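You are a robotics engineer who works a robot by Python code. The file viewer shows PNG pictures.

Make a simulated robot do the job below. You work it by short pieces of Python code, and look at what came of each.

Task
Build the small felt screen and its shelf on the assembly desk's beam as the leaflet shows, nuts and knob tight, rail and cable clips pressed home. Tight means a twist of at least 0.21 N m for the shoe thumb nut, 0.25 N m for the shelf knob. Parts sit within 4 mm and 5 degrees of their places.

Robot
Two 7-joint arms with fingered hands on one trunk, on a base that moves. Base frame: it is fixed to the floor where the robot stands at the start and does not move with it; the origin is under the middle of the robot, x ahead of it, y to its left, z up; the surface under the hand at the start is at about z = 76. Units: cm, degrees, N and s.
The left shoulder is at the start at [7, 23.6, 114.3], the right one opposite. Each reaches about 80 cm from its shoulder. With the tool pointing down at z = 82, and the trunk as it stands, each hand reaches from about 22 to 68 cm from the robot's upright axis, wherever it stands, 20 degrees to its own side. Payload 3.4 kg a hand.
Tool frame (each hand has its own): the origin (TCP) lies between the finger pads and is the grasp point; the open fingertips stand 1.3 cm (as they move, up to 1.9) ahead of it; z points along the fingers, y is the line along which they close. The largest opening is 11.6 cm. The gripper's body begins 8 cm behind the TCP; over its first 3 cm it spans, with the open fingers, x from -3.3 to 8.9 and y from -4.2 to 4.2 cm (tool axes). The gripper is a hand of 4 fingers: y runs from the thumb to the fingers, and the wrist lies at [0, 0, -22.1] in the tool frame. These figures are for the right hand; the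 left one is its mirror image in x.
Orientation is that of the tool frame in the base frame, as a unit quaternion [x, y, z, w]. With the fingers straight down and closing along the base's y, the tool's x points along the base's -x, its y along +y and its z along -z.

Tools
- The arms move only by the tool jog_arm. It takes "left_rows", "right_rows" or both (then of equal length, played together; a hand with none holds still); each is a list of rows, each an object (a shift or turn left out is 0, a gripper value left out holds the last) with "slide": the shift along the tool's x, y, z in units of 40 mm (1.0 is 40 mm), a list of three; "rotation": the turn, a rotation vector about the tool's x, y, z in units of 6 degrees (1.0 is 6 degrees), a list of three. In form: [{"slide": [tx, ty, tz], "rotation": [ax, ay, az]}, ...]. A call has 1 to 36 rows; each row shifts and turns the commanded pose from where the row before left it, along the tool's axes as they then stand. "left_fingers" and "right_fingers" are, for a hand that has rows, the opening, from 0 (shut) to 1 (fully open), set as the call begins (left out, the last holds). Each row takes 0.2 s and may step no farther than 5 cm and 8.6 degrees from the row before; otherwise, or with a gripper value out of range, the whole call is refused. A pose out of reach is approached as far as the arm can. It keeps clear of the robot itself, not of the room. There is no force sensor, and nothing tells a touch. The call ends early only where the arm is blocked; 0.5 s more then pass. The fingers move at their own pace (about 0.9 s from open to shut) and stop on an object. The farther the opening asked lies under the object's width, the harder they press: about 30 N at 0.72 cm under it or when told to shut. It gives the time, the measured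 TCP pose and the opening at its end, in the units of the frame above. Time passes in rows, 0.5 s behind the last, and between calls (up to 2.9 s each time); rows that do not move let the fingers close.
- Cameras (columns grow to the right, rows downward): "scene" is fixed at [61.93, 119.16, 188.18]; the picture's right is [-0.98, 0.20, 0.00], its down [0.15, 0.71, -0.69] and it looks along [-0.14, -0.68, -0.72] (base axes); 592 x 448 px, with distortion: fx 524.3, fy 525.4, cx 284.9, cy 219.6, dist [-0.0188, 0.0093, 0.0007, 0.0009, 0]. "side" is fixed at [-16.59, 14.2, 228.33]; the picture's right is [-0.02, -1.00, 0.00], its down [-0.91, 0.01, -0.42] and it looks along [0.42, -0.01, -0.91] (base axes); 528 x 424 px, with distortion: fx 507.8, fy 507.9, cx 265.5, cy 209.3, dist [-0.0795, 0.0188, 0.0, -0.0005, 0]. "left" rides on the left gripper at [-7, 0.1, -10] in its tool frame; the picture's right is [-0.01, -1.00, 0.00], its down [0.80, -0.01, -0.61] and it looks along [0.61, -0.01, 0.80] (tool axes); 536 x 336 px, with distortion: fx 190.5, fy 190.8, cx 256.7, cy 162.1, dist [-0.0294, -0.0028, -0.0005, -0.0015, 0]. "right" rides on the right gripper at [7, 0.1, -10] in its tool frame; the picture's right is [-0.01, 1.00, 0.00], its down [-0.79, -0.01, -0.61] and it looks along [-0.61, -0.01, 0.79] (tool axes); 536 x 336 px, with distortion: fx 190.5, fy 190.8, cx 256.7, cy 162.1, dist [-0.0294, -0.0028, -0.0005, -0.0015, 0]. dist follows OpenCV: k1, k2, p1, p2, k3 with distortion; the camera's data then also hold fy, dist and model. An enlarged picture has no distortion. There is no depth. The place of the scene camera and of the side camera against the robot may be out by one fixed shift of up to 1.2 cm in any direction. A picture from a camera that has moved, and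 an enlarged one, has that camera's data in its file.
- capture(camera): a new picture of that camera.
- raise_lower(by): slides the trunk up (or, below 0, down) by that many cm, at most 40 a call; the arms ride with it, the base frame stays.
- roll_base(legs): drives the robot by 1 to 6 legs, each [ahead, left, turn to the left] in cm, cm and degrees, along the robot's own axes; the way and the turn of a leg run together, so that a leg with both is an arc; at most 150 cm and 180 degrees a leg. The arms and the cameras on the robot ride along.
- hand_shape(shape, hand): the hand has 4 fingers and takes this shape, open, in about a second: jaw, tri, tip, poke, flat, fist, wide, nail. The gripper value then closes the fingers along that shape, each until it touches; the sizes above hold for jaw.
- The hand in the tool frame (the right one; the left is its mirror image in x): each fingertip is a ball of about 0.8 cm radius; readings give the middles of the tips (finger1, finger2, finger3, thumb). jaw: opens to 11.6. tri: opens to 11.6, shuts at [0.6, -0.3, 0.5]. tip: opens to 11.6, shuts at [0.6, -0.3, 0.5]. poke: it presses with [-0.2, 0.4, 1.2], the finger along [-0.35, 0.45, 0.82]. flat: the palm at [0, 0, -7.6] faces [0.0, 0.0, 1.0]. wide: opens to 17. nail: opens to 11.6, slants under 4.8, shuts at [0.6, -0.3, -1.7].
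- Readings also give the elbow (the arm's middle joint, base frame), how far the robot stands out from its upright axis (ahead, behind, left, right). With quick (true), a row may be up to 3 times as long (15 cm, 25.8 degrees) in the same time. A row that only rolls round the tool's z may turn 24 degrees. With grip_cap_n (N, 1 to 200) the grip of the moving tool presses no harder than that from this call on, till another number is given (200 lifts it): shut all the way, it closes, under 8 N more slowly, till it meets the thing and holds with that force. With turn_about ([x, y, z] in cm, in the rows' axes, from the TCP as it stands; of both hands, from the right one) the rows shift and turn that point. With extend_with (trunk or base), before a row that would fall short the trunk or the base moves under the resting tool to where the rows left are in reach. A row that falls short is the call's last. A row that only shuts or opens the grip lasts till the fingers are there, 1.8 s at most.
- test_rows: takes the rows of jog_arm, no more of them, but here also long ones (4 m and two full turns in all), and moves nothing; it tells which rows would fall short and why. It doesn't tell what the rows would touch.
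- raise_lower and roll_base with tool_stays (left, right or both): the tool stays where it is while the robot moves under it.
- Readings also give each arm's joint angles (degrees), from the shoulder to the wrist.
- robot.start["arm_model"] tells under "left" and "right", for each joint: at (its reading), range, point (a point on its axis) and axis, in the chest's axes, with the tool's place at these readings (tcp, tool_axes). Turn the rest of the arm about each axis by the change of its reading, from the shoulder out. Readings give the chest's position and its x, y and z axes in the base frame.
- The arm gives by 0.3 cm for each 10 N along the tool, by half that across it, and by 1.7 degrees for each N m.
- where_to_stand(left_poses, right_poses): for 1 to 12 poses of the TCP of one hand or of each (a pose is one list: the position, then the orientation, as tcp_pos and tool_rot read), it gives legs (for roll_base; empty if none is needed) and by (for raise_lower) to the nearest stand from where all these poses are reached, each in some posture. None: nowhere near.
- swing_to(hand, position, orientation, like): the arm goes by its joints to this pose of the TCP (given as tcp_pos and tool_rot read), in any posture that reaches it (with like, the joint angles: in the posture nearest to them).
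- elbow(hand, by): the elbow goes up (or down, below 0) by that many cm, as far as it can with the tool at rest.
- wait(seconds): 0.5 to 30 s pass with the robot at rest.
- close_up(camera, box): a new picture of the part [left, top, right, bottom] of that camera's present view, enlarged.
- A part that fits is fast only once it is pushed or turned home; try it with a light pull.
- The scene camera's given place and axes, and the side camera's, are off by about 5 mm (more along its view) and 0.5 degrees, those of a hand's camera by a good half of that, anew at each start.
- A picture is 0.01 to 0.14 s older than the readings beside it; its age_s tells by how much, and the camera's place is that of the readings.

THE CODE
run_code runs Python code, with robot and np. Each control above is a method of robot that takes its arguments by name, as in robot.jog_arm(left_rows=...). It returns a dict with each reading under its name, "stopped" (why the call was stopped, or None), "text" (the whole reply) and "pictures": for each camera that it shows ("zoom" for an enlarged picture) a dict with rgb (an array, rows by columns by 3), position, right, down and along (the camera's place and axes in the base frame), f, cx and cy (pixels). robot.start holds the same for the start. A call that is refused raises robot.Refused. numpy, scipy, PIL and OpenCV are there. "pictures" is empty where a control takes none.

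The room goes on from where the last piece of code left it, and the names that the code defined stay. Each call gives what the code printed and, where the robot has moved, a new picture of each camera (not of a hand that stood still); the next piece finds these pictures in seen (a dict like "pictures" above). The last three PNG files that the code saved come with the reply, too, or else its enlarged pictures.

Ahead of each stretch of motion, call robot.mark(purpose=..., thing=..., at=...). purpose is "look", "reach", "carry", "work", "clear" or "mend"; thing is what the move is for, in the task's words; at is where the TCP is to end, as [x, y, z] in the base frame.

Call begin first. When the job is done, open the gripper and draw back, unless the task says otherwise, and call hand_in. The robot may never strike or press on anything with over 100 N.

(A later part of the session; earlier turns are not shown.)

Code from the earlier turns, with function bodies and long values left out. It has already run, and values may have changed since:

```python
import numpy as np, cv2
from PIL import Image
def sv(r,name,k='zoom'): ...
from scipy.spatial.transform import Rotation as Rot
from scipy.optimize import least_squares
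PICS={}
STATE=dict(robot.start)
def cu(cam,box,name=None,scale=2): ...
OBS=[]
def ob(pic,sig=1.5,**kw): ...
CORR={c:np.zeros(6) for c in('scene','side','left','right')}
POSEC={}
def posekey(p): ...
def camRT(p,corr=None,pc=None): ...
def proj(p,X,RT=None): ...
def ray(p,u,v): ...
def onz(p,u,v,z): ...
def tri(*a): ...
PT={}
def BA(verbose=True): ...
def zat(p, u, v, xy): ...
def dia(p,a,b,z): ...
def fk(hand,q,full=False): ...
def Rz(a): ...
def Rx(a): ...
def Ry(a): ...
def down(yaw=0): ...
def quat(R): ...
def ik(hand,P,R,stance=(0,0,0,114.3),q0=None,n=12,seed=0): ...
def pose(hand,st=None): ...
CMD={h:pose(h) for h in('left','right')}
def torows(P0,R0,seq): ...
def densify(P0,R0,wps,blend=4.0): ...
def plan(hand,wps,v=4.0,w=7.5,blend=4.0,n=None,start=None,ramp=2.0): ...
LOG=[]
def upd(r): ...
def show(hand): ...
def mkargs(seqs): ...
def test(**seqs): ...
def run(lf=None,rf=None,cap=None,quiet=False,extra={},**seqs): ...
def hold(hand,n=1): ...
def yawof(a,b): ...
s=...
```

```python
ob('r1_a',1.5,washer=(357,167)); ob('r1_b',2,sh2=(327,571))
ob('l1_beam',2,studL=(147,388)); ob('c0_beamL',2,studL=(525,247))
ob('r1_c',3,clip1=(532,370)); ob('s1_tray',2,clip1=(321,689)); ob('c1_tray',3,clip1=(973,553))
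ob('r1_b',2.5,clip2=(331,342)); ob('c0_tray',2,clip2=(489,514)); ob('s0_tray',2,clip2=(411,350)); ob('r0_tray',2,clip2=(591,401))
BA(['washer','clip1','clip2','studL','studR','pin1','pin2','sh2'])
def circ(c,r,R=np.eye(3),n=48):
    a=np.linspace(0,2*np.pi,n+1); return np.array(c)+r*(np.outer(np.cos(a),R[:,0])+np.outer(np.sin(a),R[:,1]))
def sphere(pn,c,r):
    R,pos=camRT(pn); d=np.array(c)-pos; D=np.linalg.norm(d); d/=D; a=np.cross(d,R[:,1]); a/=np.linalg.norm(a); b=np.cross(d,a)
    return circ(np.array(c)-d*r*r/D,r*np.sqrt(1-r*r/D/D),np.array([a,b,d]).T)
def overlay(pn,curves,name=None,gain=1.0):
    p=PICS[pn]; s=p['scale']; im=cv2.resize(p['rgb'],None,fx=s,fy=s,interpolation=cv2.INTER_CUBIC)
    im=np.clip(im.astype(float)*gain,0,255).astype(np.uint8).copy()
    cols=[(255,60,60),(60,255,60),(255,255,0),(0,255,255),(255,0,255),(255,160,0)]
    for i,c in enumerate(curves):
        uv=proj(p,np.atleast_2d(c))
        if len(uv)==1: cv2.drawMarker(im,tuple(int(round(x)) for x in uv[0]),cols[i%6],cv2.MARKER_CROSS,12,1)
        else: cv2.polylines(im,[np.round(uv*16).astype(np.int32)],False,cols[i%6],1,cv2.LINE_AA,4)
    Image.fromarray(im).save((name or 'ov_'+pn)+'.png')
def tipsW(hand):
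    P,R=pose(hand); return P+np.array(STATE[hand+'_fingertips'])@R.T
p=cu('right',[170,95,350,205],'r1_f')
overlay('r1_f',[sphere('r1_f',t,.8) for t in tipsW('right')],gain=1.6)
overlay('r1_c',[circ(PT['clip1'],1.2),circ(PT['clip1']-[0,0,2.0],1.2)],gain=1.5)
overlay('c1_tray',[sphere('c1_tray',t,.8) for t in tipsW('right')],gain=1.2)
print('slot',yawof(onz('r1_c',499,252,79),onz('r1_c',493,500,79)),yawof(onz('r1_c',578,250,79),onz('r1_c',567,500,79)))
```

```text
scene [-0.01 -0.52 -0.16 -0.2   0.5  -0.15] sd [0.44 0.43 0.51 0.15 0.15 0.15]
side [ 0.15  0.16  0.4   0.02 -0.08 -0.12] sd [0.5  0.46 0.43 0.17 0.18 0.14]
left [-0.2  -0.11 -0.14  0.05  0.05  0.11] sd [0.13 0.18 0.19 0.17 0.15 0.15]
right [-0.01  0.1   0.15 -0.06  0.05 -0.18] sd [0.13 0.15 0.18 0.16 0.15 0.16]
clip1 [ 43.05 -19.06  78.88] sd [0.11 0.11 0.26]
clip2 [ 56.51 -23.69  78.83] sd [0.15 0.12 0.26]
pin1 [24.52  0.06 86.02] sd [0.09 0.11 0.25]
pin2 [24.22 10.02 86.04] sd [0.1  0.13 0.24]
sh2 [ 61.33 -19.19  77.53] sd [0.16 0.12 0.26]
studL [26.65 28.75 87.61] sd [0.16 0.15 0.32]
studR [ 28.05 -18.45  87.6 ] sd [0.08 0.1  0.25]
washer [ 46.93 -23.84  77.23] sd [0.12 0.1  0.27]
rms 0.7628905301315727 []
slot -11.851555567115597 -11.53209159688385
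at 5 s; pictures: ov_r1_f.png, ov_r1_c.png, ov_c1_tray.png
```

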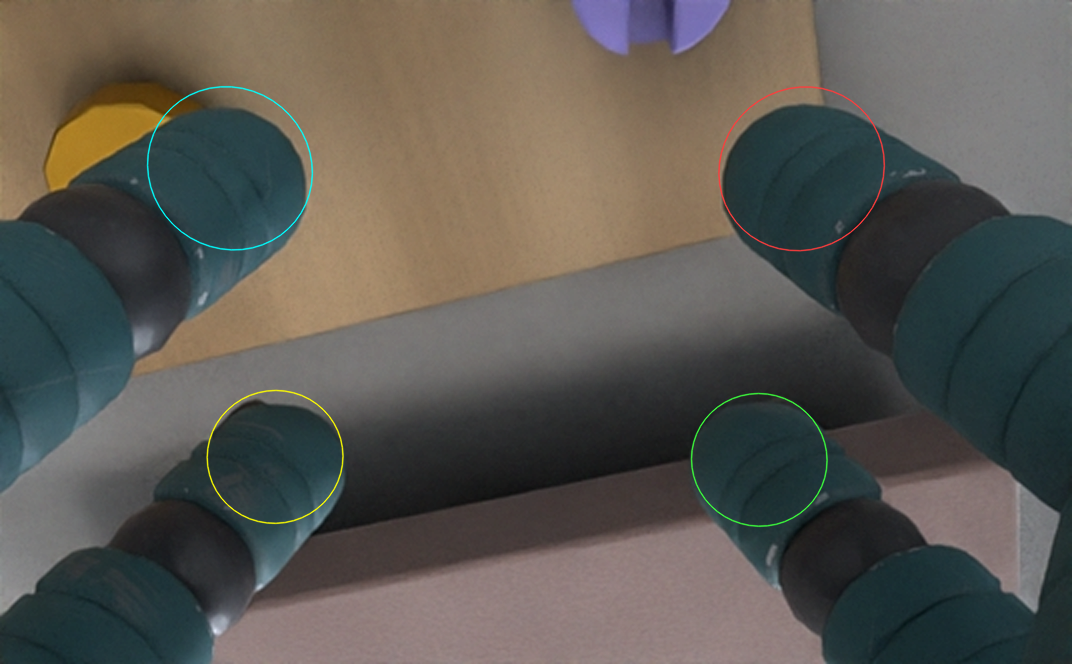

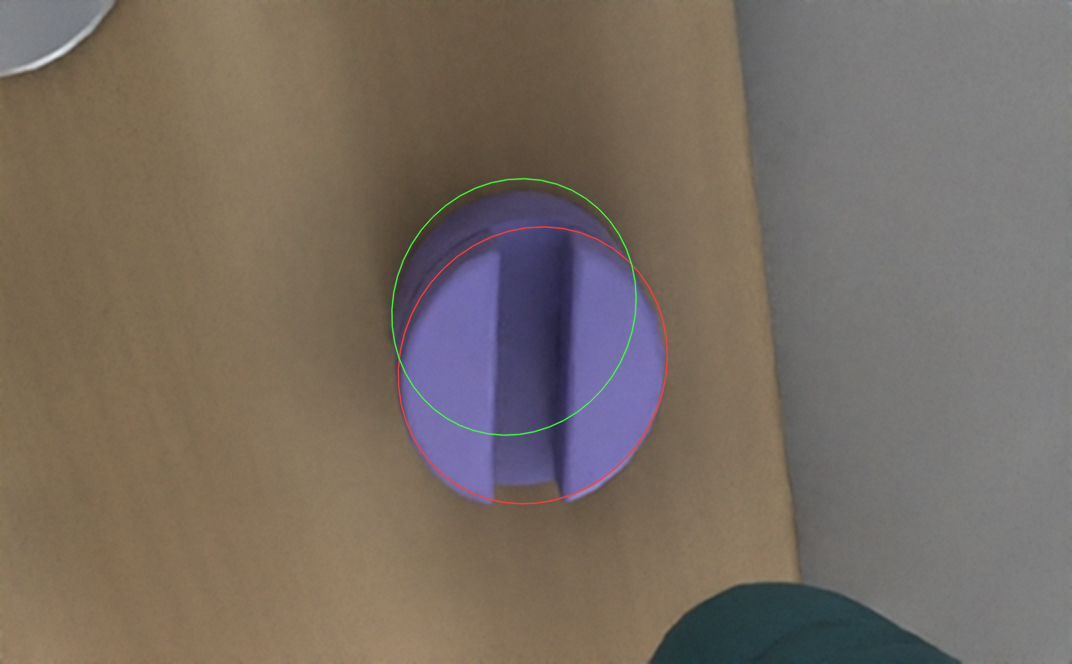

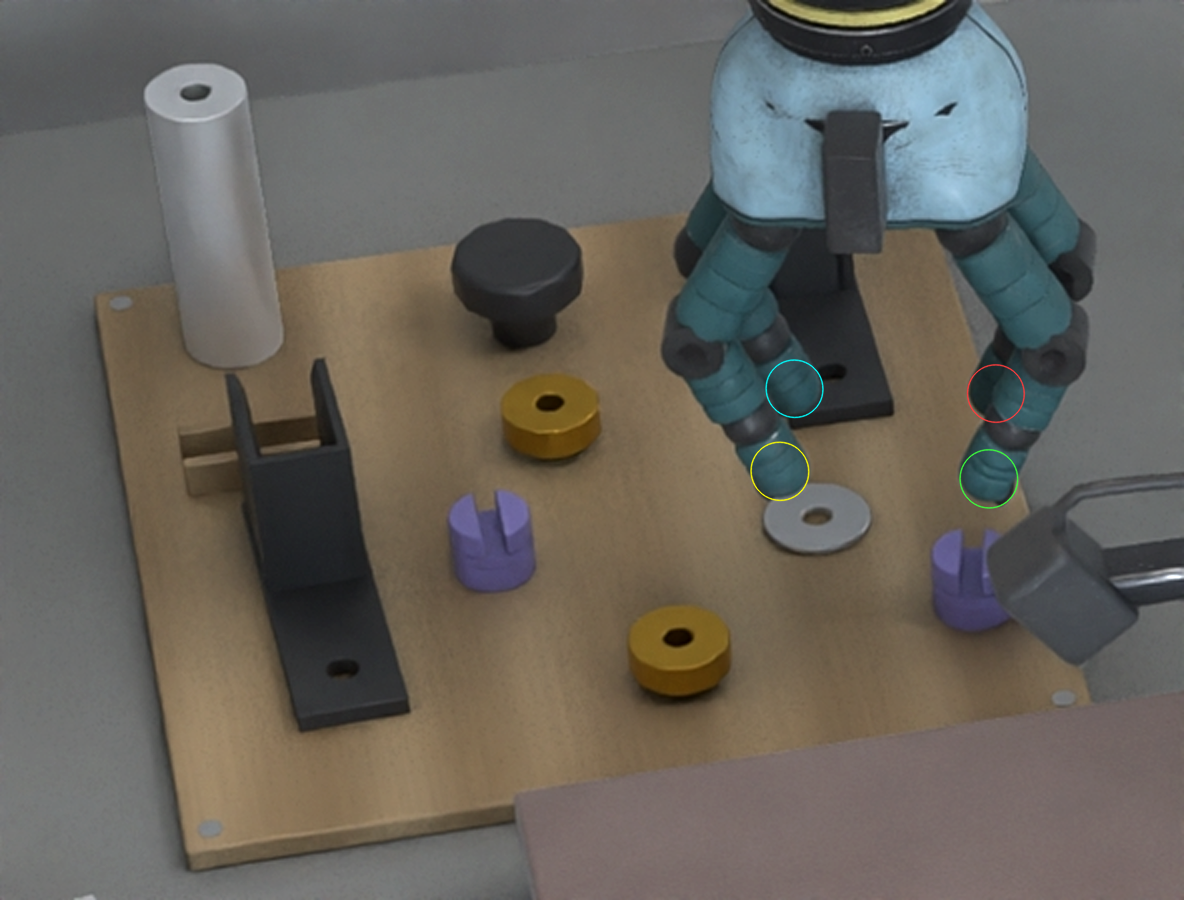

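```python
print('wall',onz('c0_beamR',1010,822,0),onz('c0_beamR',1184,795,0))
p=cu('scene',[100,60,420,200],'c1_room')
q1=np.array(STATE['right_joint angles'])
def fkW(hand,q,st=None):
    st=STATE if st is None else st
    C=np.array(st['chest axes']).T; c=np.array(st['chest position']); P,R,pts=fk(hand,q,True); return c+C@P,C@R,c+pts@C.T
print(fkW('right',q1)[0],fkW('right',q1)[2][3])
for A,B in [((45.4,-17.4,85.3),(43.4,-17.2,87)),((36,-26,95),(43.4,-17.2,92)),((31,-29,95),(43.4,-17.2,90))]:
    qa=ik('right',A,down(76),q0=q1,n=1); qb=ik('right',B,down(78),q0=[76,45,-97,101,-103,76,58],n=1); print(qa,qb)
    for t in np.linspace(0,1,7):
        P,R,pts=fkW('right',qa[2]*(1-t)+qb[2]*t); print('  ',P,'z',R[:,2],'elbow',pts[3])
```

```text
wall [-21.41 -62.94   0.  ] [-31.98 -63.07   0.  ]
[ 45.25 -17.38  85.36] [ 28.94 -36.74 124.36]
(np.float64(9.219045703597196e-05), np.float64(2.065673669087907), array([-63.93, 144.48,  45.1 , 105.12, -74.3 ,  57.94,  70.59])) (np.float64(9.891946413617903e-06), np.float64(33.08056110208783), array([ 89.56,  49.22, -98.89, 110.92, -93.46,  81.49,  73.98]))
   [ 45.6  -17.37  85.22] z [-0. -0. -1.] elbow [ 29.   -37.66 122.86]
   [ 47.27 -36.72  91.49] z [ 0.09 -0.17 -0.98] elbow [ 20.24 -44.15 126.75]
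   [ 42.29 -46.15  91.74] z [ 0.09 -0.11 -0.99] elbow [ 12.15 -48.7  123.95]
   [ 39.57 -43.88  86.94] z [ 0.07  0.08 -0.99] elbow [  9.1  -50.74 116.9 ]
   [ 40.92 -33.67  83.72] z [ 0.02  0.26 -0.97] elbow [ 12.49 -50.1  110.44]
   [ 42.58 -22.57  84.45] z [-0.05  0.25 -0.97] elbow [ 19.98 -47.09 108.9 ]
   [ 43.6  -17.17  86.92] z [-0. -0. -1.] elbow [ 27.06 -42.3  113.78]
(np.float64(0.000275453009894727), np.float64(13.45058367979098), array([-25.12, 120.81,  24.41, 130.55, -70.53,  69.47,  64.13])) (np.float64(2.5348903066298416e-05), np.float64(30.53421767171966), array([  98.62,   49.52, -100.31,  111.86,  -86.06,   84.47,   73.64]))
   [ 36.22 -25.97  94.94] z [-0. -0. -1.] elbow [ 15.8 -46.3 126.9]
   [ 37.29 -31.4   95.43] z [ 0.06  0.09 -0.99] elbow [ 10.61 -49.23 123.2 ]
   [ 37.9  -31.9   93.91] z [ 0.08  0.23 -0.97] elbow [  8.98 -50.68 117.58]
   [ 39.21 -28.11  92.14] z [ 0.05  0.35 -0.93] elbow [ 11.28 -50.54 112.5 ]
   [ 40.63 -22.35  91.31] z [-0.01  0.38 -0.93] elbow [ 16.45 -48.93 110.14]
   [ 41.75 -17.79  91.24] z [-0.05  0.26 -0.96] elbow [ 22.38 -46.1  111.65]
   [ 43.61 -17.17  91.92] z [-0. -0. -1.] elbow [ 26.8  -42.4  116.85]
(np.float64(7.900451145588007e-05), np.float64(3.401556562736431), array([  2.71, 112.69,  -1.57, 140.6 , -74.03,  73.55,  61.39])) (np.float64(1.0092341688971409e-05), np.float64(31.73595118488437), array([ 95.01,  49.5 , -99.77, 111.69, -89.03,  83.26,  73.85]))
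   [ 31.22 -28.97  94.96] z [-0. -0. -1.] elbow [  9.42 -48.68 125.01]
   [ 33.36 -29.41  94.22] z [ 0.04  0.14 -0.99] elbow [  8.12 -50.35 119.91]
   [ 35.46 -27.62  92.86] z [ 0.04  0.26 -0.96] elbow [  9.48 -50.82 115.01]
   [ 37.54 -24.16  91.56] z [ 0.01  0.33 -0.94] elbow [ 13.08 -50.12 111.54]
   [ 39.38 -20.24  90.58] z [-0.03  0.32 -0.95] elbow [ 17.97 -48.35 110.36]
   [ 41.15 -17.45  89.92] z [-0.05  0.21 -0.98] elbow [ 22.97 -45.71 111.8 ]
   [ 43.61 -17.17  89.92] z [-0. -0. -1.] elbow [ 26.93 -42.39 115.63]
at 5 s; pictures: c1_room.png
```

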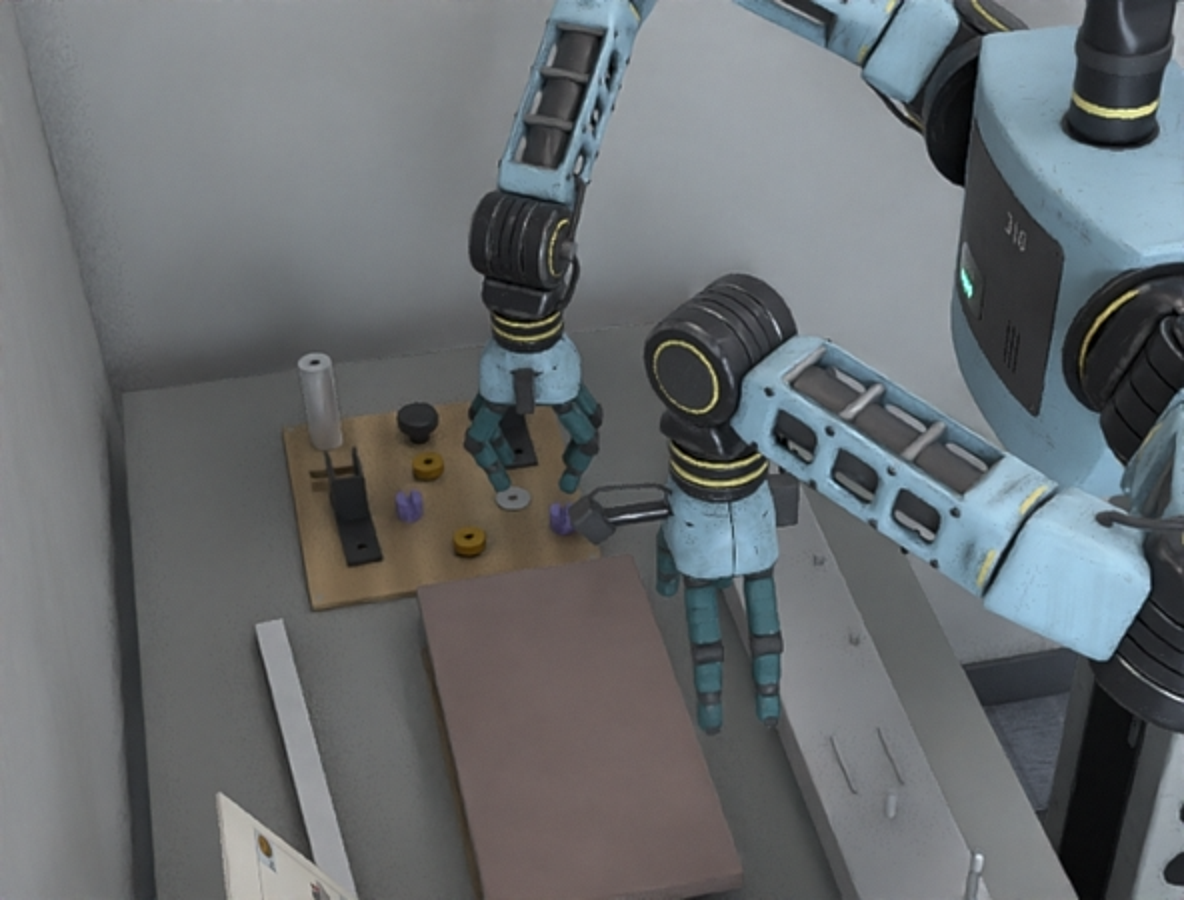

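```python
def swing(hand,P,R,like):
    r=upd(robot.swing_to(hand=hand,position=[float(x) for x in P],orientation=quat(R),like=[float(x) for x in like])); CMD[hand]=(np.array(P,float),R); show(hand); return r
Rg=down(78.3); Pg=PT['clip1']-1.9*Rg[:,0]; Pg[2]=78.65
robot.mark(purpose='reach',thing='cable clip',at=Pg.round(1).tolist())
run(right=plan('right',[((43,-19.5,90),down(77)),((35.5,-26.5,95),Rg)]))
r=swing('right',[Pg[0],Pg[1],90],Rg,[85,48,-97,111,-97,80,72])
```

```text
right t 6.9 P [ 35.47 -26.43  95.33] err [-0.03  0.07  0.33] rot err(base) [-0.11 -0.23  0.  ] w 4.11 stopped None
   q [-26.9, 113.8, 29.0, 132.8, -74.5, 75.6, 64.0] elbow [14.85, -48.03, 124.19] chest [0.13, 0.04, 114.34]
   tips [[1.88, 2.88, 0.46], [-1.94, 2.94, 0.5], [-1.85, -2.89, 0.5], [1.91, -2.82, 0.5]]
right t 10.3 P [ 43.49 -17.19  89.94] err [ 0.06  0.01 -0.06] rot err(base) [ 0.02  0.16 -0.23] w 4.11 stopped None
   q [87.6, 50.3, -91.4, 112.7, -92.6, 87.5, 74.4] elbow [26.47, -42.92, 113.78] chest [0.41, 0.12, 114.57]
   tips [[1.88, 2.88, 0.46], [-1.94, 2.94, 0.5], [-1.85, -2.89, 0.5], [1.91, -2.82, 0.5]]
at 10 s; pictures: scene, right, side
```

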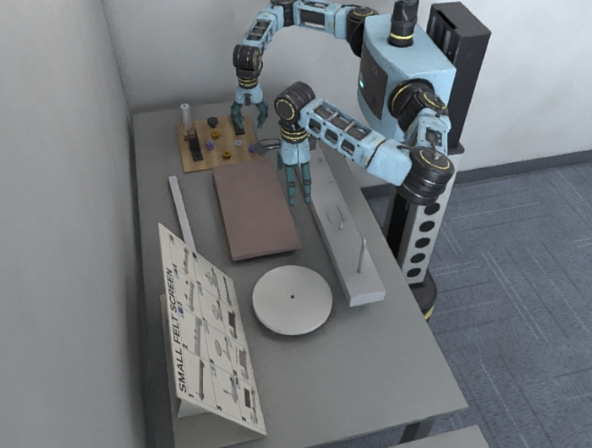

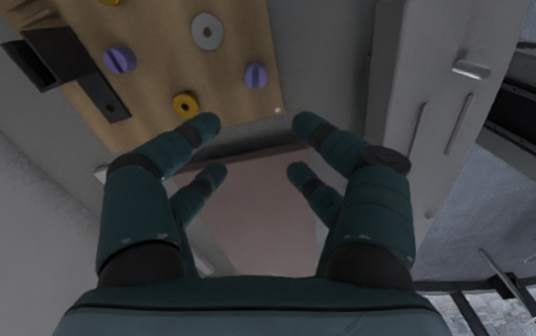

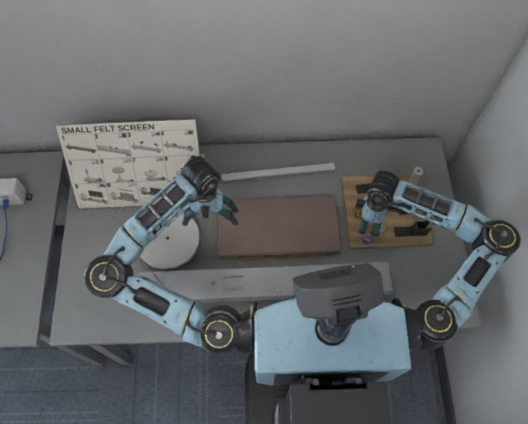

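```python
p=cu('right',[150,0,330,130],'r2_a')
p=cu('right',[400,40,536,240],'r2_b')
print(proj('r2_a',PT['clip1']),proj('r2_a',PT['washer']),proj('r2_a',PT['nut1']),proj('r2_a',PT['sB']),proj('r2_b',PT['studR']),proj('r2_b',PT['pin1']))
```

```text
[612.86 399.33] [371.19 172.49] [264.25 545.65] [723.87 560.29] [636.81 132.28] [444.49 578.66]
at 10 s; pictures: r2_a.png, r2_b.png
```

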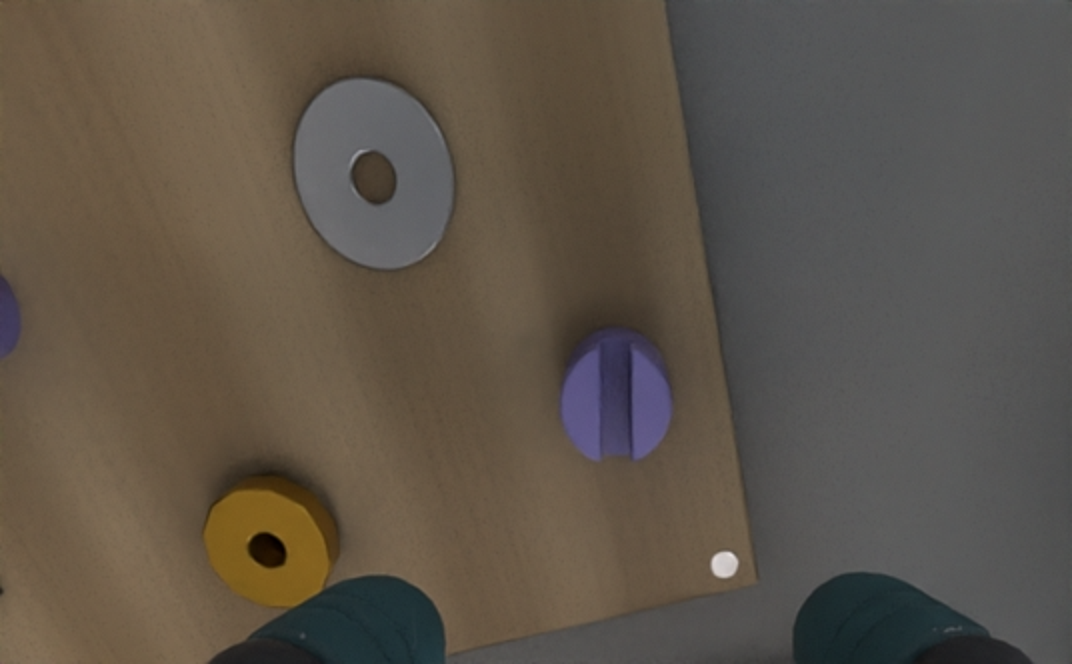

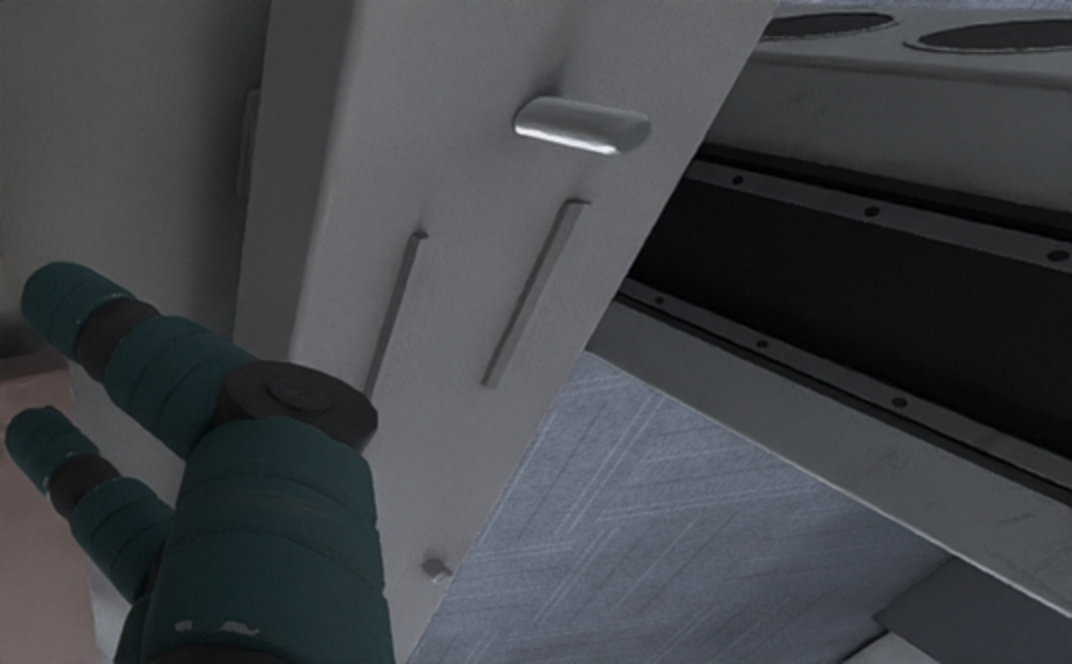

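```python
FOBS=[]
def BA(verbose=True):
    names=sorted({o[1] for o in OBS}); names=[n for n in names if len({posekey(PICS[o[0]]) or PICS[o[0]]['cam'] for o in OBS if o[1]==n})>=2]
    obs=[o for o in OBS if o[1] in names]
    cams=list(CORR); pk=sorted({posekey(PICS[o[0]]) for o in obs if posekey(PICS[o[0]])})
    X0=[PT[n] if n in PT else tri(*[(o[0],o[2],o[3]) for o in obs if o[1]==n]) for n in names]
    x0=np.concatenate([np.concatenate([CORR[c] for c in cams])]+[POSEC.get(k,np.zeros(6)) for k in pk]+X0)
    pri={'scene':[.8,.8,1,.4,.4,.4],'side':[.8,.8,1,.4,.4,.4],'left':[.25,.25,.3,.25,.25,.25],'right':[.25,.25,.3,.25,.25,.25]}
    pics=sorted({o[0] for o in obs}); idx={n:i for i,n in enumerate(names)}
    byp={p:[o for o in obs if o[0]==p] for p in pics}
    def res(x,det=False):
        C={c:x[6*i:6*i+6] for i,c in enumerate(cams)}; Pc={k:x[24+6*i:30+6*i] for i,k in enumerate(pk)}
        X=x[24+6*len(pk):].reshape(-1,3); r=[];D=[]
        for pn in pics:
            p=PICS[pn]; RT=camRT(p,C[p['cam']],Pc.get(posekey(p)))
            oo=byp[pn]; uv=proj(p,X[[idx[o[1]] for o in oo]],RT); e=uv-np.array([o[2:4] for o in oo])
            r.append((e/np.array([[o[4]] for o in oo])).ravel()); D+=[(pn,o[1],ee) for o,ee in zip(oo,e)]
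        for pn,Xw,uv,sg in FOBS:
            p=PICS[pn]; e=proj(p,Xw,camRT(p,C[p['cam']]))-uv; r.append((e/sg).ravel()); D+=[(pn,'fix',ee) for ee in e]
        for c in cams: r.append(C[c]/pri[c])
        for k in pk: r.append(Pc[k]/np.array([.04,.04,.04,.1,.1,.1]))
        return (C,Pc,X,D) if det else np.concatenate(r)
    s=least_squares(res,x0,loss='soft_l1',f_scale=2,max_nfev=15)
    C,Pc,X,D=res(s.x,True); CORR.update(C); POSEC.update(Pc)
    cov=np.linalg.inv(s.jac.T@s.jac); sd=np.sqrt(np.diag(cov))
    for n,xx in zip(names,X): PT[n]=xx
    if verbose:
        for i,c in enumerate(cams): print(c,C[c],'sd',sd[6*i:6*i+6])
        for i,n in enumerate(names):
            if verbose is True or n in verbose: print(n,PT[n],'sd',sd[24+6*len(pk)+3*i:27+6*len(pk)+3*i])
        print('rms',np.sqrt(np.mean([d[2]**2 for d in D])),[(d[0],d[1],d[2].round(1)) for d in D if np.abs(d[2]).max()>3.5])
        print('largest pose corr',np.max(np.abs(np.array(list(Pc.values()))),0))
st1=LOG[1]; P1,R1=pose('right',st1); tw=P1+np.array(st1['right_fingertips'])@R1.T
FOBS.append(('r1_f',tw,np.array([(801,182),(757,465),(279,466),(227,184)]),7))
FOBS.append(('c1_tray',tw[1:],np.array([(989,476),(781,470),(793,388)]),3))
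ob('r2_a',1.5,washer=(373.5,176),clip1=(616,402),nut1=(267,549),sB=(724.5,564)); ob('r2_b',4,studR=(634,133),pin1=(442,578))
BA(['washer','clip1','clip2','studL','studR','pin1','pin2','sh2','sB','nut1'])
Pg=PT['clip1']-1.9*Rg[:,0]; Pg[2]=PT['clip1'][2]-0.25
r=run(right=plan('right',[(Pg,Rg)],v=3))
p=cu('right',[170,60,350,205],'r3_a')
overlay('r3_a',[sphere('r3_a',t,.8) for t in tipsW('right')]+[circ(PT['clip1'],1.2)],gain=1.6)
```

```text
scene [-0.07 -0.43 -0.24 -0.2   0.51 -0.07] sd [0.41 0.39 0.37 0.13 0.14 0.13]
side [ 0.06  0.24  0.33  0.04 -0.05 -0.07] sd [0.49 0.45 0.32 0.16 0.17 0.14]
left [-0.2  -0.15 -0.11  0.07  0.04  0.16] sd [0.12 0.13 0.12 0.16 0.15 0.14]
right [-0.   -0.01  0.13 -0.09  0.01 -0.15] sd [0.05 0.05 0.07 0.13 0.12 0.14]
clip1 [ 43.01 -19.1   78.79] sd [0.05 0.05 0.1 ]
clip2 [ 56.51 -23.75  78.75] sd [0.07 0.07 0.09]
nut1 [ 51.81 -17.57  78.35] sd [0.05 0.06 0.07]
pin1 [24.5   0.07 85.91] sd [0.07 0.07 0.09]
pin2 [24.22 10.03 85.93] sd [0.08 0.08 0.09]
sB [ 41.22 -14.32  76.97] sd [0.05 0.05 0.07]
sh2 [ 61.34 -19.24  77.46] sd [0.07 0.07 0.08]
studL [26.66 28.77 87.5 ] sd [0.15 0.13 0.19]
studR [ 28.01 -18.47  87.5 ] sd [0.05 0.06 0.07]
washer [ 46.92 -23.89  77.14] sd [0.05 0.06 0.08]
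rms 0.9633419560831079 [('r1_f', 'fix', array([ 5.3, -3.9]))]
largest pose corr [0.02 0.02 0.01 0.05 0.03 0.05]
right t 12.1 P [ 43.36 -17.22  78.65] err [-0.04  0.02  0.11] rot err(base) [ 0.11  0.23 -0.23] w 4.11 stopped None
   q [75.9, 47.1, -97.8, 106.4, -104.7, 75.5, 73.7] elbow [26.84, -41.6, 109.04] chest [0.41, 0.13, 114.57]
   tips [[1.88, 2.88, 0.46], [-1.94, 2.94, 0.5], [-1.85, -2.89, 0.5], [1.91, -2.82, 0.5]]
at 12 s; pictures: scene, right, side, r3_a.png, ov_r3_a.png
```

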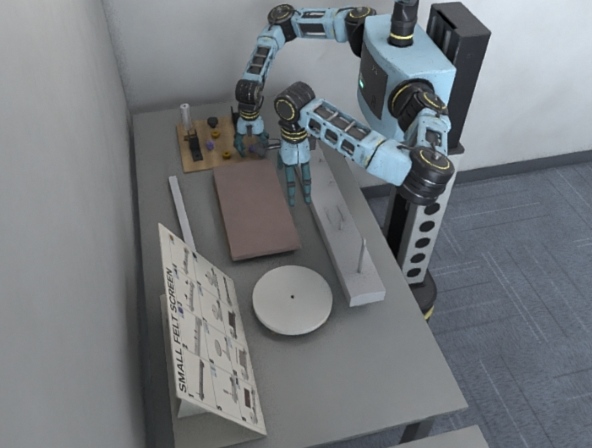

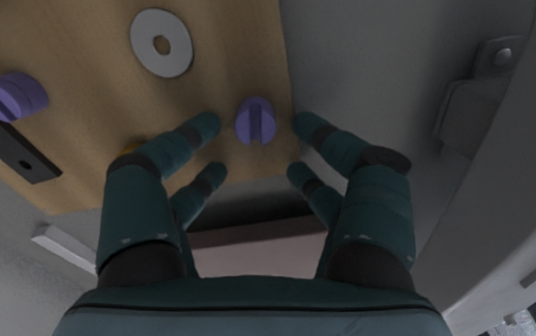

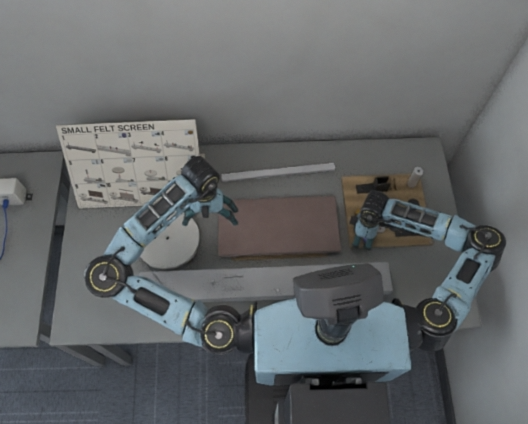

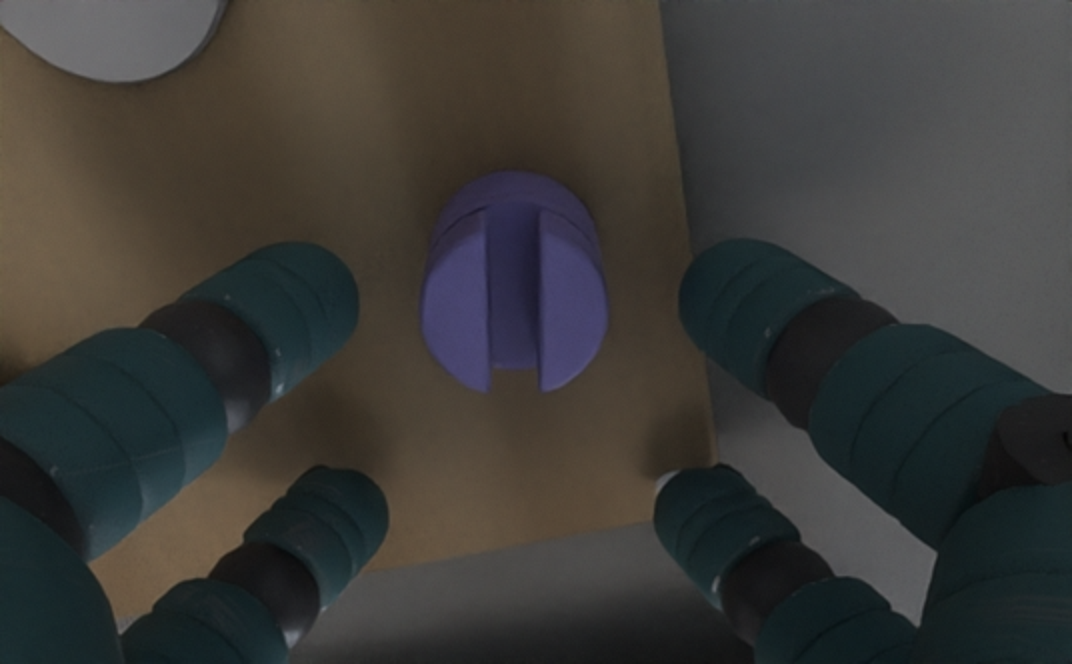

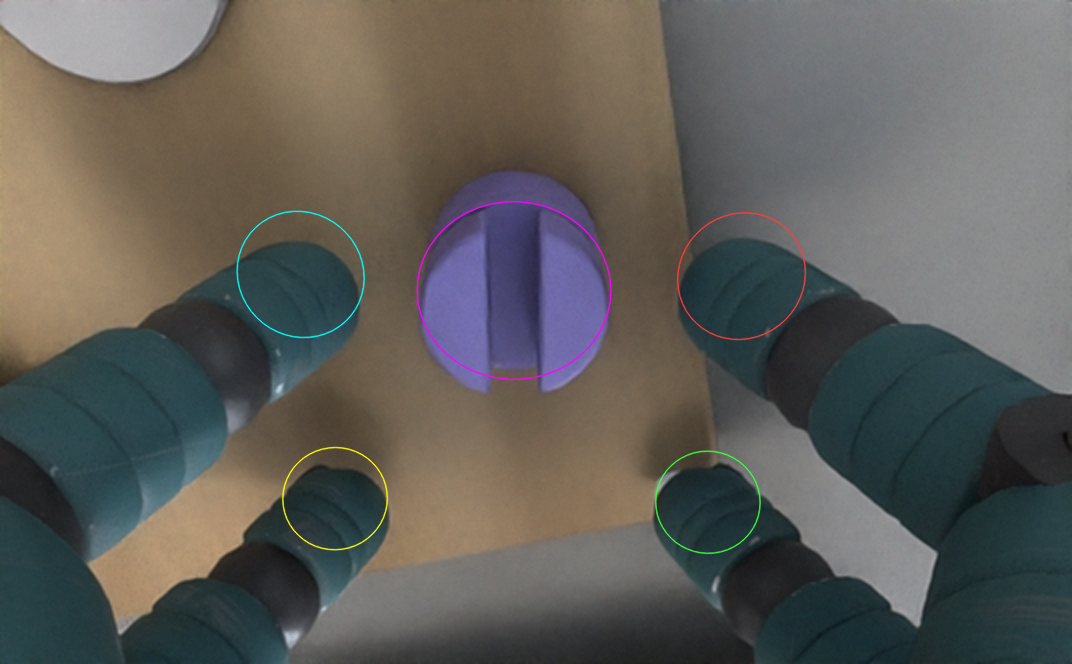

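```python
def nrm(pn,u,v):
    p=PICS[pn]; s=p['scale']; return np.array([((u+.5)/s-.5-p['cx'])/p['f'],((v+.5)/s-.5-p['cy'])/p['f']])
np.set_printoptions(precision=3)
for pn,uv in [('r1_f',(240,107)),('r3_a',(298,241)),('r1_a',(312,502)),('r2_a',(378,575)),('r1_b',(757,507))]:
    p=PICS[pn]; print(pn,p['rgb'].shape,p['f'],p['cx'],p['cy'],nrm(pn,*uv))
    Rt=Rot.from_quat(p['rot']).as_matrix(); print('   cam in tool',Rt.T@(p['position']-p['tcp']),Rt.T@p['along'],Rt.T@p['right'], POSEC.get(posekey(p)))
```

```text
r1_f (332, 536, 3) 561.4 257.4 201.9 [-0.245 -0.265]
   cam in tool [ 7.018  0.082 -9.945] [-0.606 -0.006  0.796] [-0.011  1.    -0.001] [ 0.015  0.02   0.003 -0.031  0.028  0.013]
r3_a (332, 536, 3) 430.2 259.6 234.0 [-0.258 -0.264]
   cam in tool [  6.777   0.092 -10.026] [-0.607 -0.006  0.795] [-0.008  1.     0.002] None
r1_a (332, 536, 3) 407.1 259.5 357.6 [-0.255 -0.262]
   cam in tool [ 7.018  0.082 -9.945] [-0.606 -0.006  0.796] [-0.011  1.    -0.001] [ 0.015  0.02   0.003 -0.031  0.028  0.013]
r2_a (332, 536, 3) 467.6 309.8 410.5 [-0.259 -0.264]
   cam in tool [  7.034   0.219 -10.027] [-0.608 -0.004  0.794] [-0.008  1.    -0.   ] [-0.015 -0.007 -0.012  0.035 -0.026  0.002]
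r1_b (332, 536, 3) 392.1 480.6 356.7 [-0.261 -0.264]
   cam in tool [ 7.018  0.082 -9.945] [-0.606 -0.006  0.796] [-0.011  1.    -0.001] [ 0.015  0.02   0.003 -0.031  0.028  0.013]
at 12 s; pictures: none, as the robot has not moved
```

```python
r=robot.capture(camera='right'); print(r.keys()); print(r['text'])
p=r['pictures']['right']; print(p['position'],p['along'],p['age_s'])
print(PICS['r3_a']['position'],PICS['r3_a']['along'],seen['right']['position'])
P,R=pose('right'); print(P+R@[7,.1,-10], CMD['right'][0]+CMD['right'][1]@[7,.1,-10])
r=robot.test_rows(right_rows=[{}]); print(r.keys(),r['text'])
```

```text
dict_keys(['stopped', 'text', 'taken', 'pictures'])
taken
[ 41.91 -23.85  88.67] [ 0.128  0.594 -0.794] 0.121
[ 41.91 -23.85  88.67] [ 0.128  0.594 -0.794] [ 41.91 -23.85  88.67]
[ 41.856 -24.067  88.644] [ 41.881 -24.075  88.539]
dict_keys(['stopped', 'text', 'every row is in reach', 'right fingertips at the last pose, as now bent (base frame)', 'pictures']) every row is in reach
right fingertips at the last pose, as now bent (base frame): [[40.2, -18.5, 78.0], [41.0, -14.8, 78.0], [46.6, -16.0, 78.0], [45.9, -19.7, 78.0]]
at 12 s; pictures: scene, side
```

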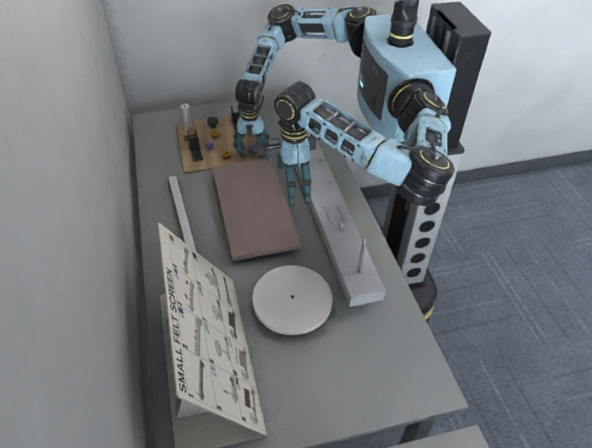

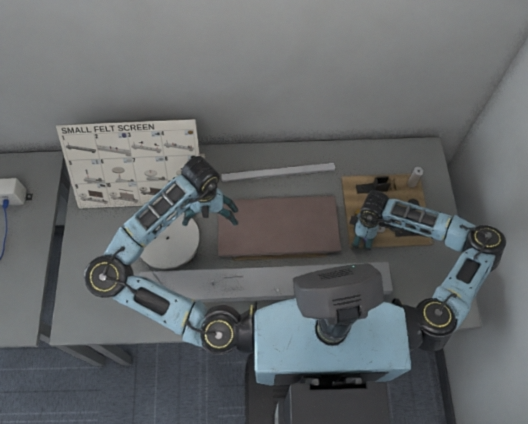

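```python
def mkR(r,a):
    a=np.array(a,float); a/=np.linalg.norm(a); r=np.array(r,float); r-=a*(r@a); r/=np.linalg.norm(r); return np.array([r,np.cross(a,r),a]).T
MOUNT={'right':(np.array([7,.1,-10.]),mkR([-.009,1,0],[-.607,-.005,.795])),'left':(np.array([-7,.1,-10.]),mkR([-.009,-1,0],[.607,-.006,.795]))}
def posekey(p): return (p['cam'],)+tuple(np.round(p['tcp'],2))+tuple(np.round(p['rot'],3)) if p['cam'] in('left','right') else None
def camRT(p,corr=None,pc=None):
    if isinstance(p,str): p=PICS[p]
    c=CORR[p['cam']] if corr is None else corr
    if p['cam'] in MOUNT:
        if pc is None and corr is None: pc=POSEC.get(posekey(p))
        Rt=Rot.from_quat(p['rot']).as_matrix(); Pt=np.array(p['tcp'],float)
        if pc is not None: Pt=Pt+pc[:3]; Rt=Rot.from_rotvec(np.radians(pc[3:])).as_matrix()@Rt
        pos=Pt+Rt@MOUNT[p['cam']][0]; R=Rt@MOUNT[p['cam']][1]
    else:
        R=np.array([p['right'],p['down'],p['along']]).T; u,s,vt=np.linalg.svd(R); R=u@vt; pos=np.array(p['position'])
    return R@Rot.from_rotvec(np.radians(c[3:])).as_matrix(),pos+R@c[:3]
POSEC.clear()
ob('r3_a',2.5,clip1=(515,303))
BA(['washer','clip1','clip2','studL','studR','pin1','pin2','sh2','sB','nut1'])
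for k,v in POSEC.items(): print(k[:4],v)
overlay('r3_a',[sphere('r3_a',t,.8) for t in tipsW('right')]+[circ(PT['clip1'],1.2),circ(PT['clip1']-[0,0,1.9],1.2)],gain=1.6)
P,R=pose('right'); print('clip in tool',R.T@(PT['clip1']-P))
```

```text
scene [-0.219 -0.521  0.423 -0.201  0.522 -0.005] sd [0.408 0.39  0.366 0.133 0.14  0.126]
side [ 0.219  0.178  0.853  0.034 -0.049  0.001] sd [0.493 0.448 0.319 0.161 0.174 0.133]
left [-0.109 -0.017  0.045  0.055  0.048  0.127] sd [0.114 0.127 0.114 0.159 0.144 0.134]
right [-0.012 -0.062  0.148 -0.07  -0.081 -0.085] sd [0.047 0.048 0.068 0.117 0.122 0.139]
clip1 [ 43.035 -19.154  78.711] sd [0.041 0.05  0.095]
clip2 [ 56.506 -23.8    78.743] sd [0.067 0.066 0.088]
nut1 [ 51.832 -17.65   78.311] sd [0.047 0.053 0.071]
pin1 [24.628 -0.043 85.841] sd [0.065 0.067 0.083]
pin2 [24.347  9.903 85.873] sd [0.08  0.078 0.092]
sB [ 41.277 -14.395  76.945] sd [0.043 0.05  0.071]
sh2 [ 61.319 -19.298  77.465] sd [0.064 0.07  0.08 ]
studL [26.818 28.561 87.397] sd [0.141 0.116 0.177]
studR [ 28.119 -18.535  87.428] sd [0.044 0.053 0.071]
washer [ 46.944 -23.945  77.106] sd [0.045 0.049 0.079]
rms 0.9981440848594624 [('s1_tray', 'clip1', array([2.4, 4. ])), ('r1_f', 'fix', array([ 5.4, -4.4]))]
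largest pose corr [0.058 0.049 0.026 0.128 0.065 0.035]
('left', np.float64(39.86), np.float64(28.05), np.float64(103.88)) [ 0.003  0.002 -0.003  0.003 -0.01  -0.002]
('left', np.float64(41.23), np.float64(-1.64), np.float64(119.45)) [-0.004  0.001  0.002 -0.024  0.001 -0.006]
('right', np.float64(30.58), np.float64(-31.18), np.float64(116.21)) [-0.002 -0.025  0.004 -0.128 -0.039 -0.035]
('right', np.float64(43.36), np.float64(-17.22), np.float64(78.65)) [ 0.045  0.049  0.026 -0.006  0.001  0.007]
('right', np.float64(43.49), np.float64(-17.19), np.float64(89.94)) [-0.058 -0.002 -0.002  0.01   0.065  0.026]
('right', np.float64(45.43), np.float64(-17.44), np.float64(85.29)) [-0.002 -0.021 -0.019 -0.013  0.027  0.012]
clip in tool [ 1.959 -0.082 -0.063]
at 12 s; pictures: ov_r3_a.png
```

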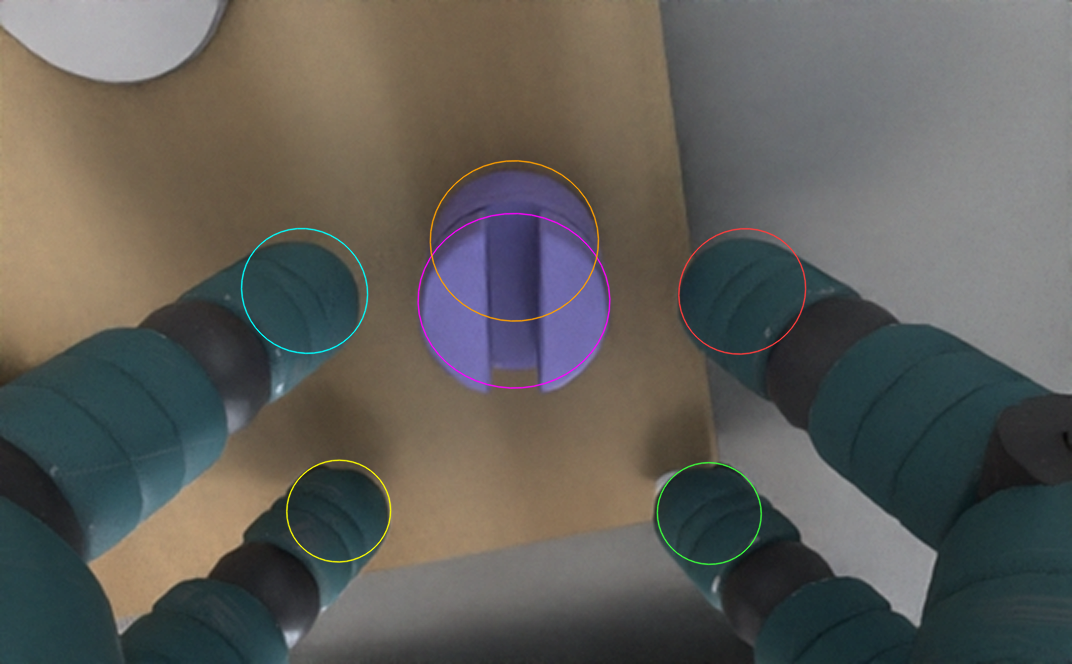

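```python
r=run(right=hold('right',1),rf=0,cap=25)
p=cu('right',[190,70,330,195],'r4_a')
overlay('r4_a',[sphere('r4_a',t,.8) for t in tipsW('right')]+[circ(PT['clip1'],1.2),circ(PT['clip1']-[0,0,1.8],1.2)],gain=1.6)
```

```text
right t 13.6 P [ 43.34 -17.27  78.62] err [-0.058 -0.03   0.081] rot err(base) [ 0.105  0.233 -0.229] w 1.39 stopped None
   q [75.9, 47.2, -97.8, 106.4, -104.7, 75.4, 73.7] elbow [26.84, -41.6, 109.04] chest [0.41, 0.13, 114.57]
   tips [[1.9, 1.95, 0.49], [-1.94, 1.03, 0.51], [-1.82, -0.97, 0.46], [1.95, -2.0, 0.55]]
at 14 s; pictures: scene, right, side, r4_a.png, ov_r4_a.png
```

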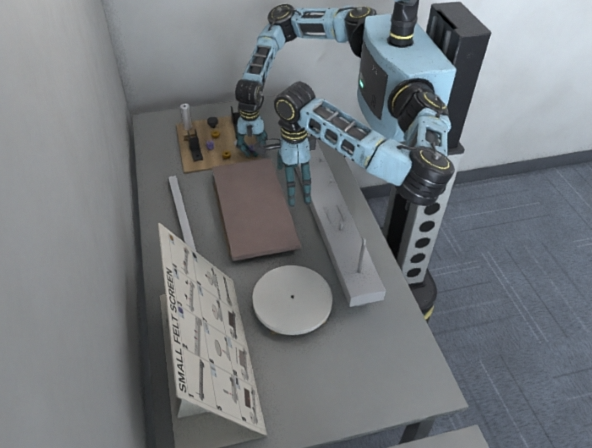

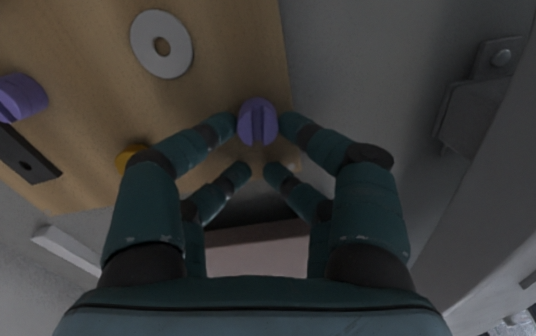

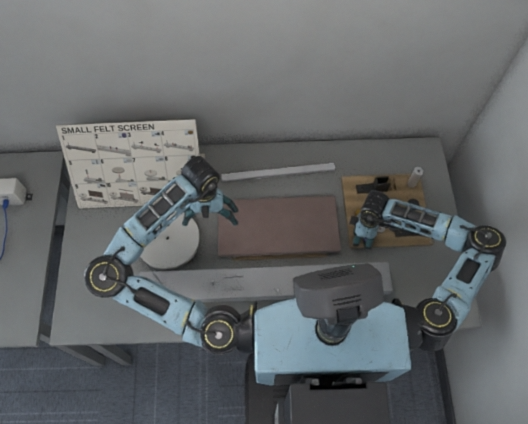

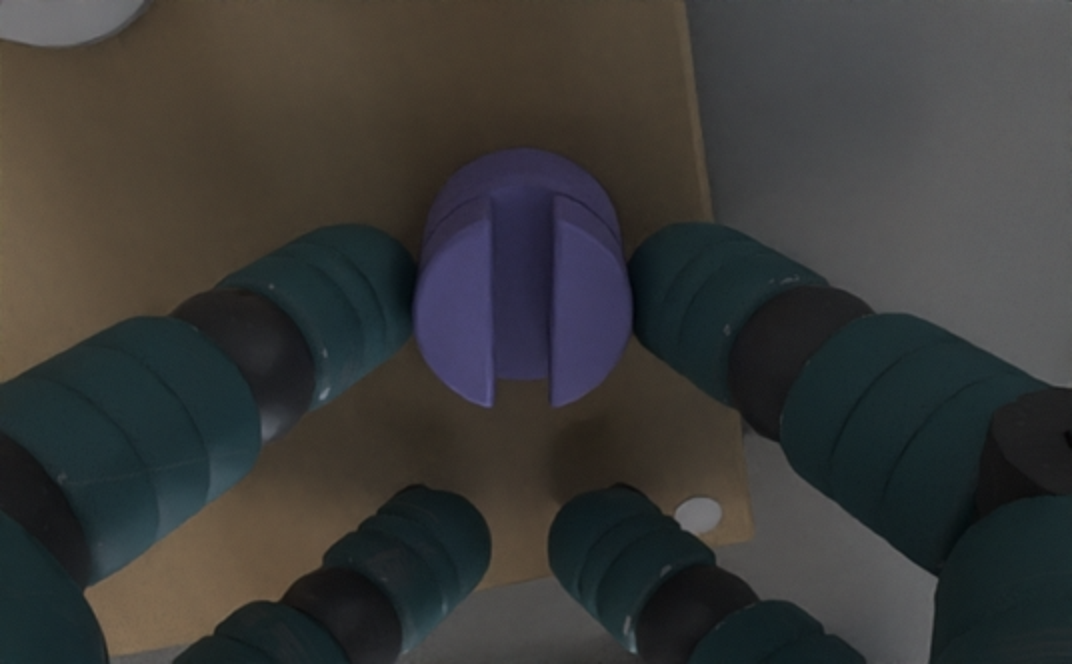

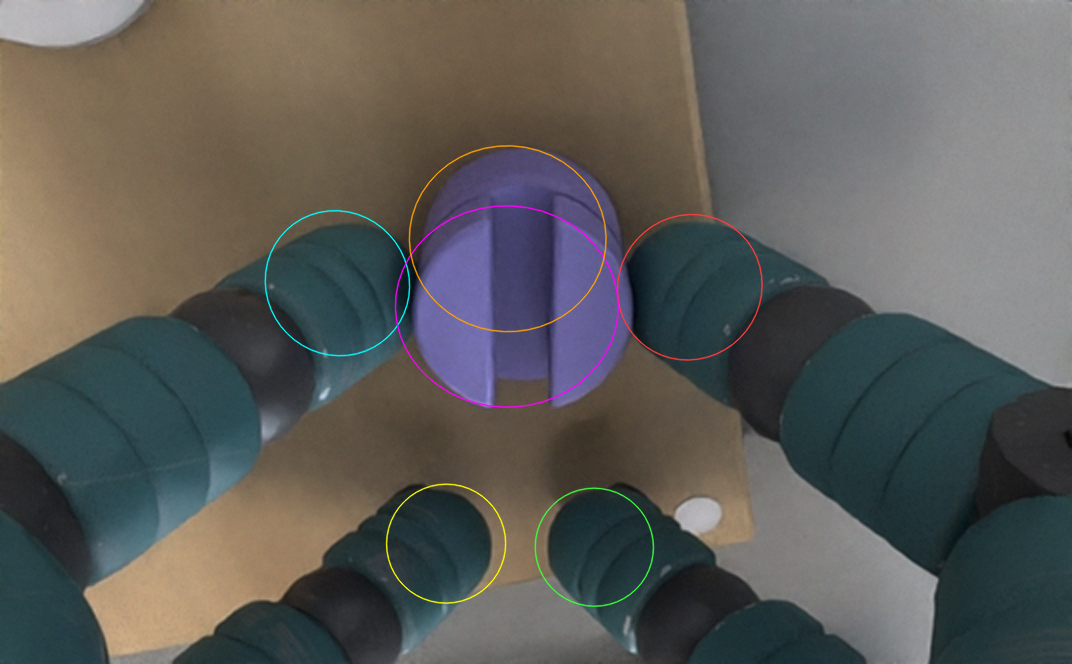

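```python
YB=1.62
Rp=down(90+YB); Ph=PT['pin1']-1.93*Rp[:,0]; Ph[2]=92.3
s=plan('right',[(CMD['right'][0]+[0,0,9],CMD['right'][1]),((35,-8,93),down(86)),(Ph,Rp)])
r=test(right=s)
if 'every row' in r['text']:
    robot.mark(purpose='carry',thing='cable clip',at=[round(Ph[0],1),round(Ph[1],1),86.8])
    r=run(right=s)
    p=cu('right',[205,65,315,160],'r5_a')
    p=cu('right',[180,120,340,260],'r5_b')
    print(proj('r5_a',PT['pin1']),proj('r5_b',PT['pin2']))
```

```text
every row is in reach
right fingertips at the last pose, as now bent (base frame): [[22.6, -0.1, 91.8], [23.5, 3.8, 91.8], [25.5, 3.8, 91.8], [26.5, 0.0, 91.8]]
right t 16.5 P [24.55  1.87 92.42] err [-0.023 -0.016  0.12 ] rot err(base) [-0.24  -0.247  0.001] w 1.29 stopped None
   q [90.8, 13.0, -90.0, 127.6, -89.5, 89.9, 113.1] elbow [34.5, -27.01, 114.64] chest [0.27, 0.2, 114.22]
   tips [[1.92, 1.77, 0.46], [-1.93, 0.48, 0.35], [-1.94, -0.5, 0.29], [1.93, -1.52, 0.33]]
[510.947 191.371] [522.061 278.621]
at 17 s; pictures: scene, right, side, r5_a.png, r5_b.png
```

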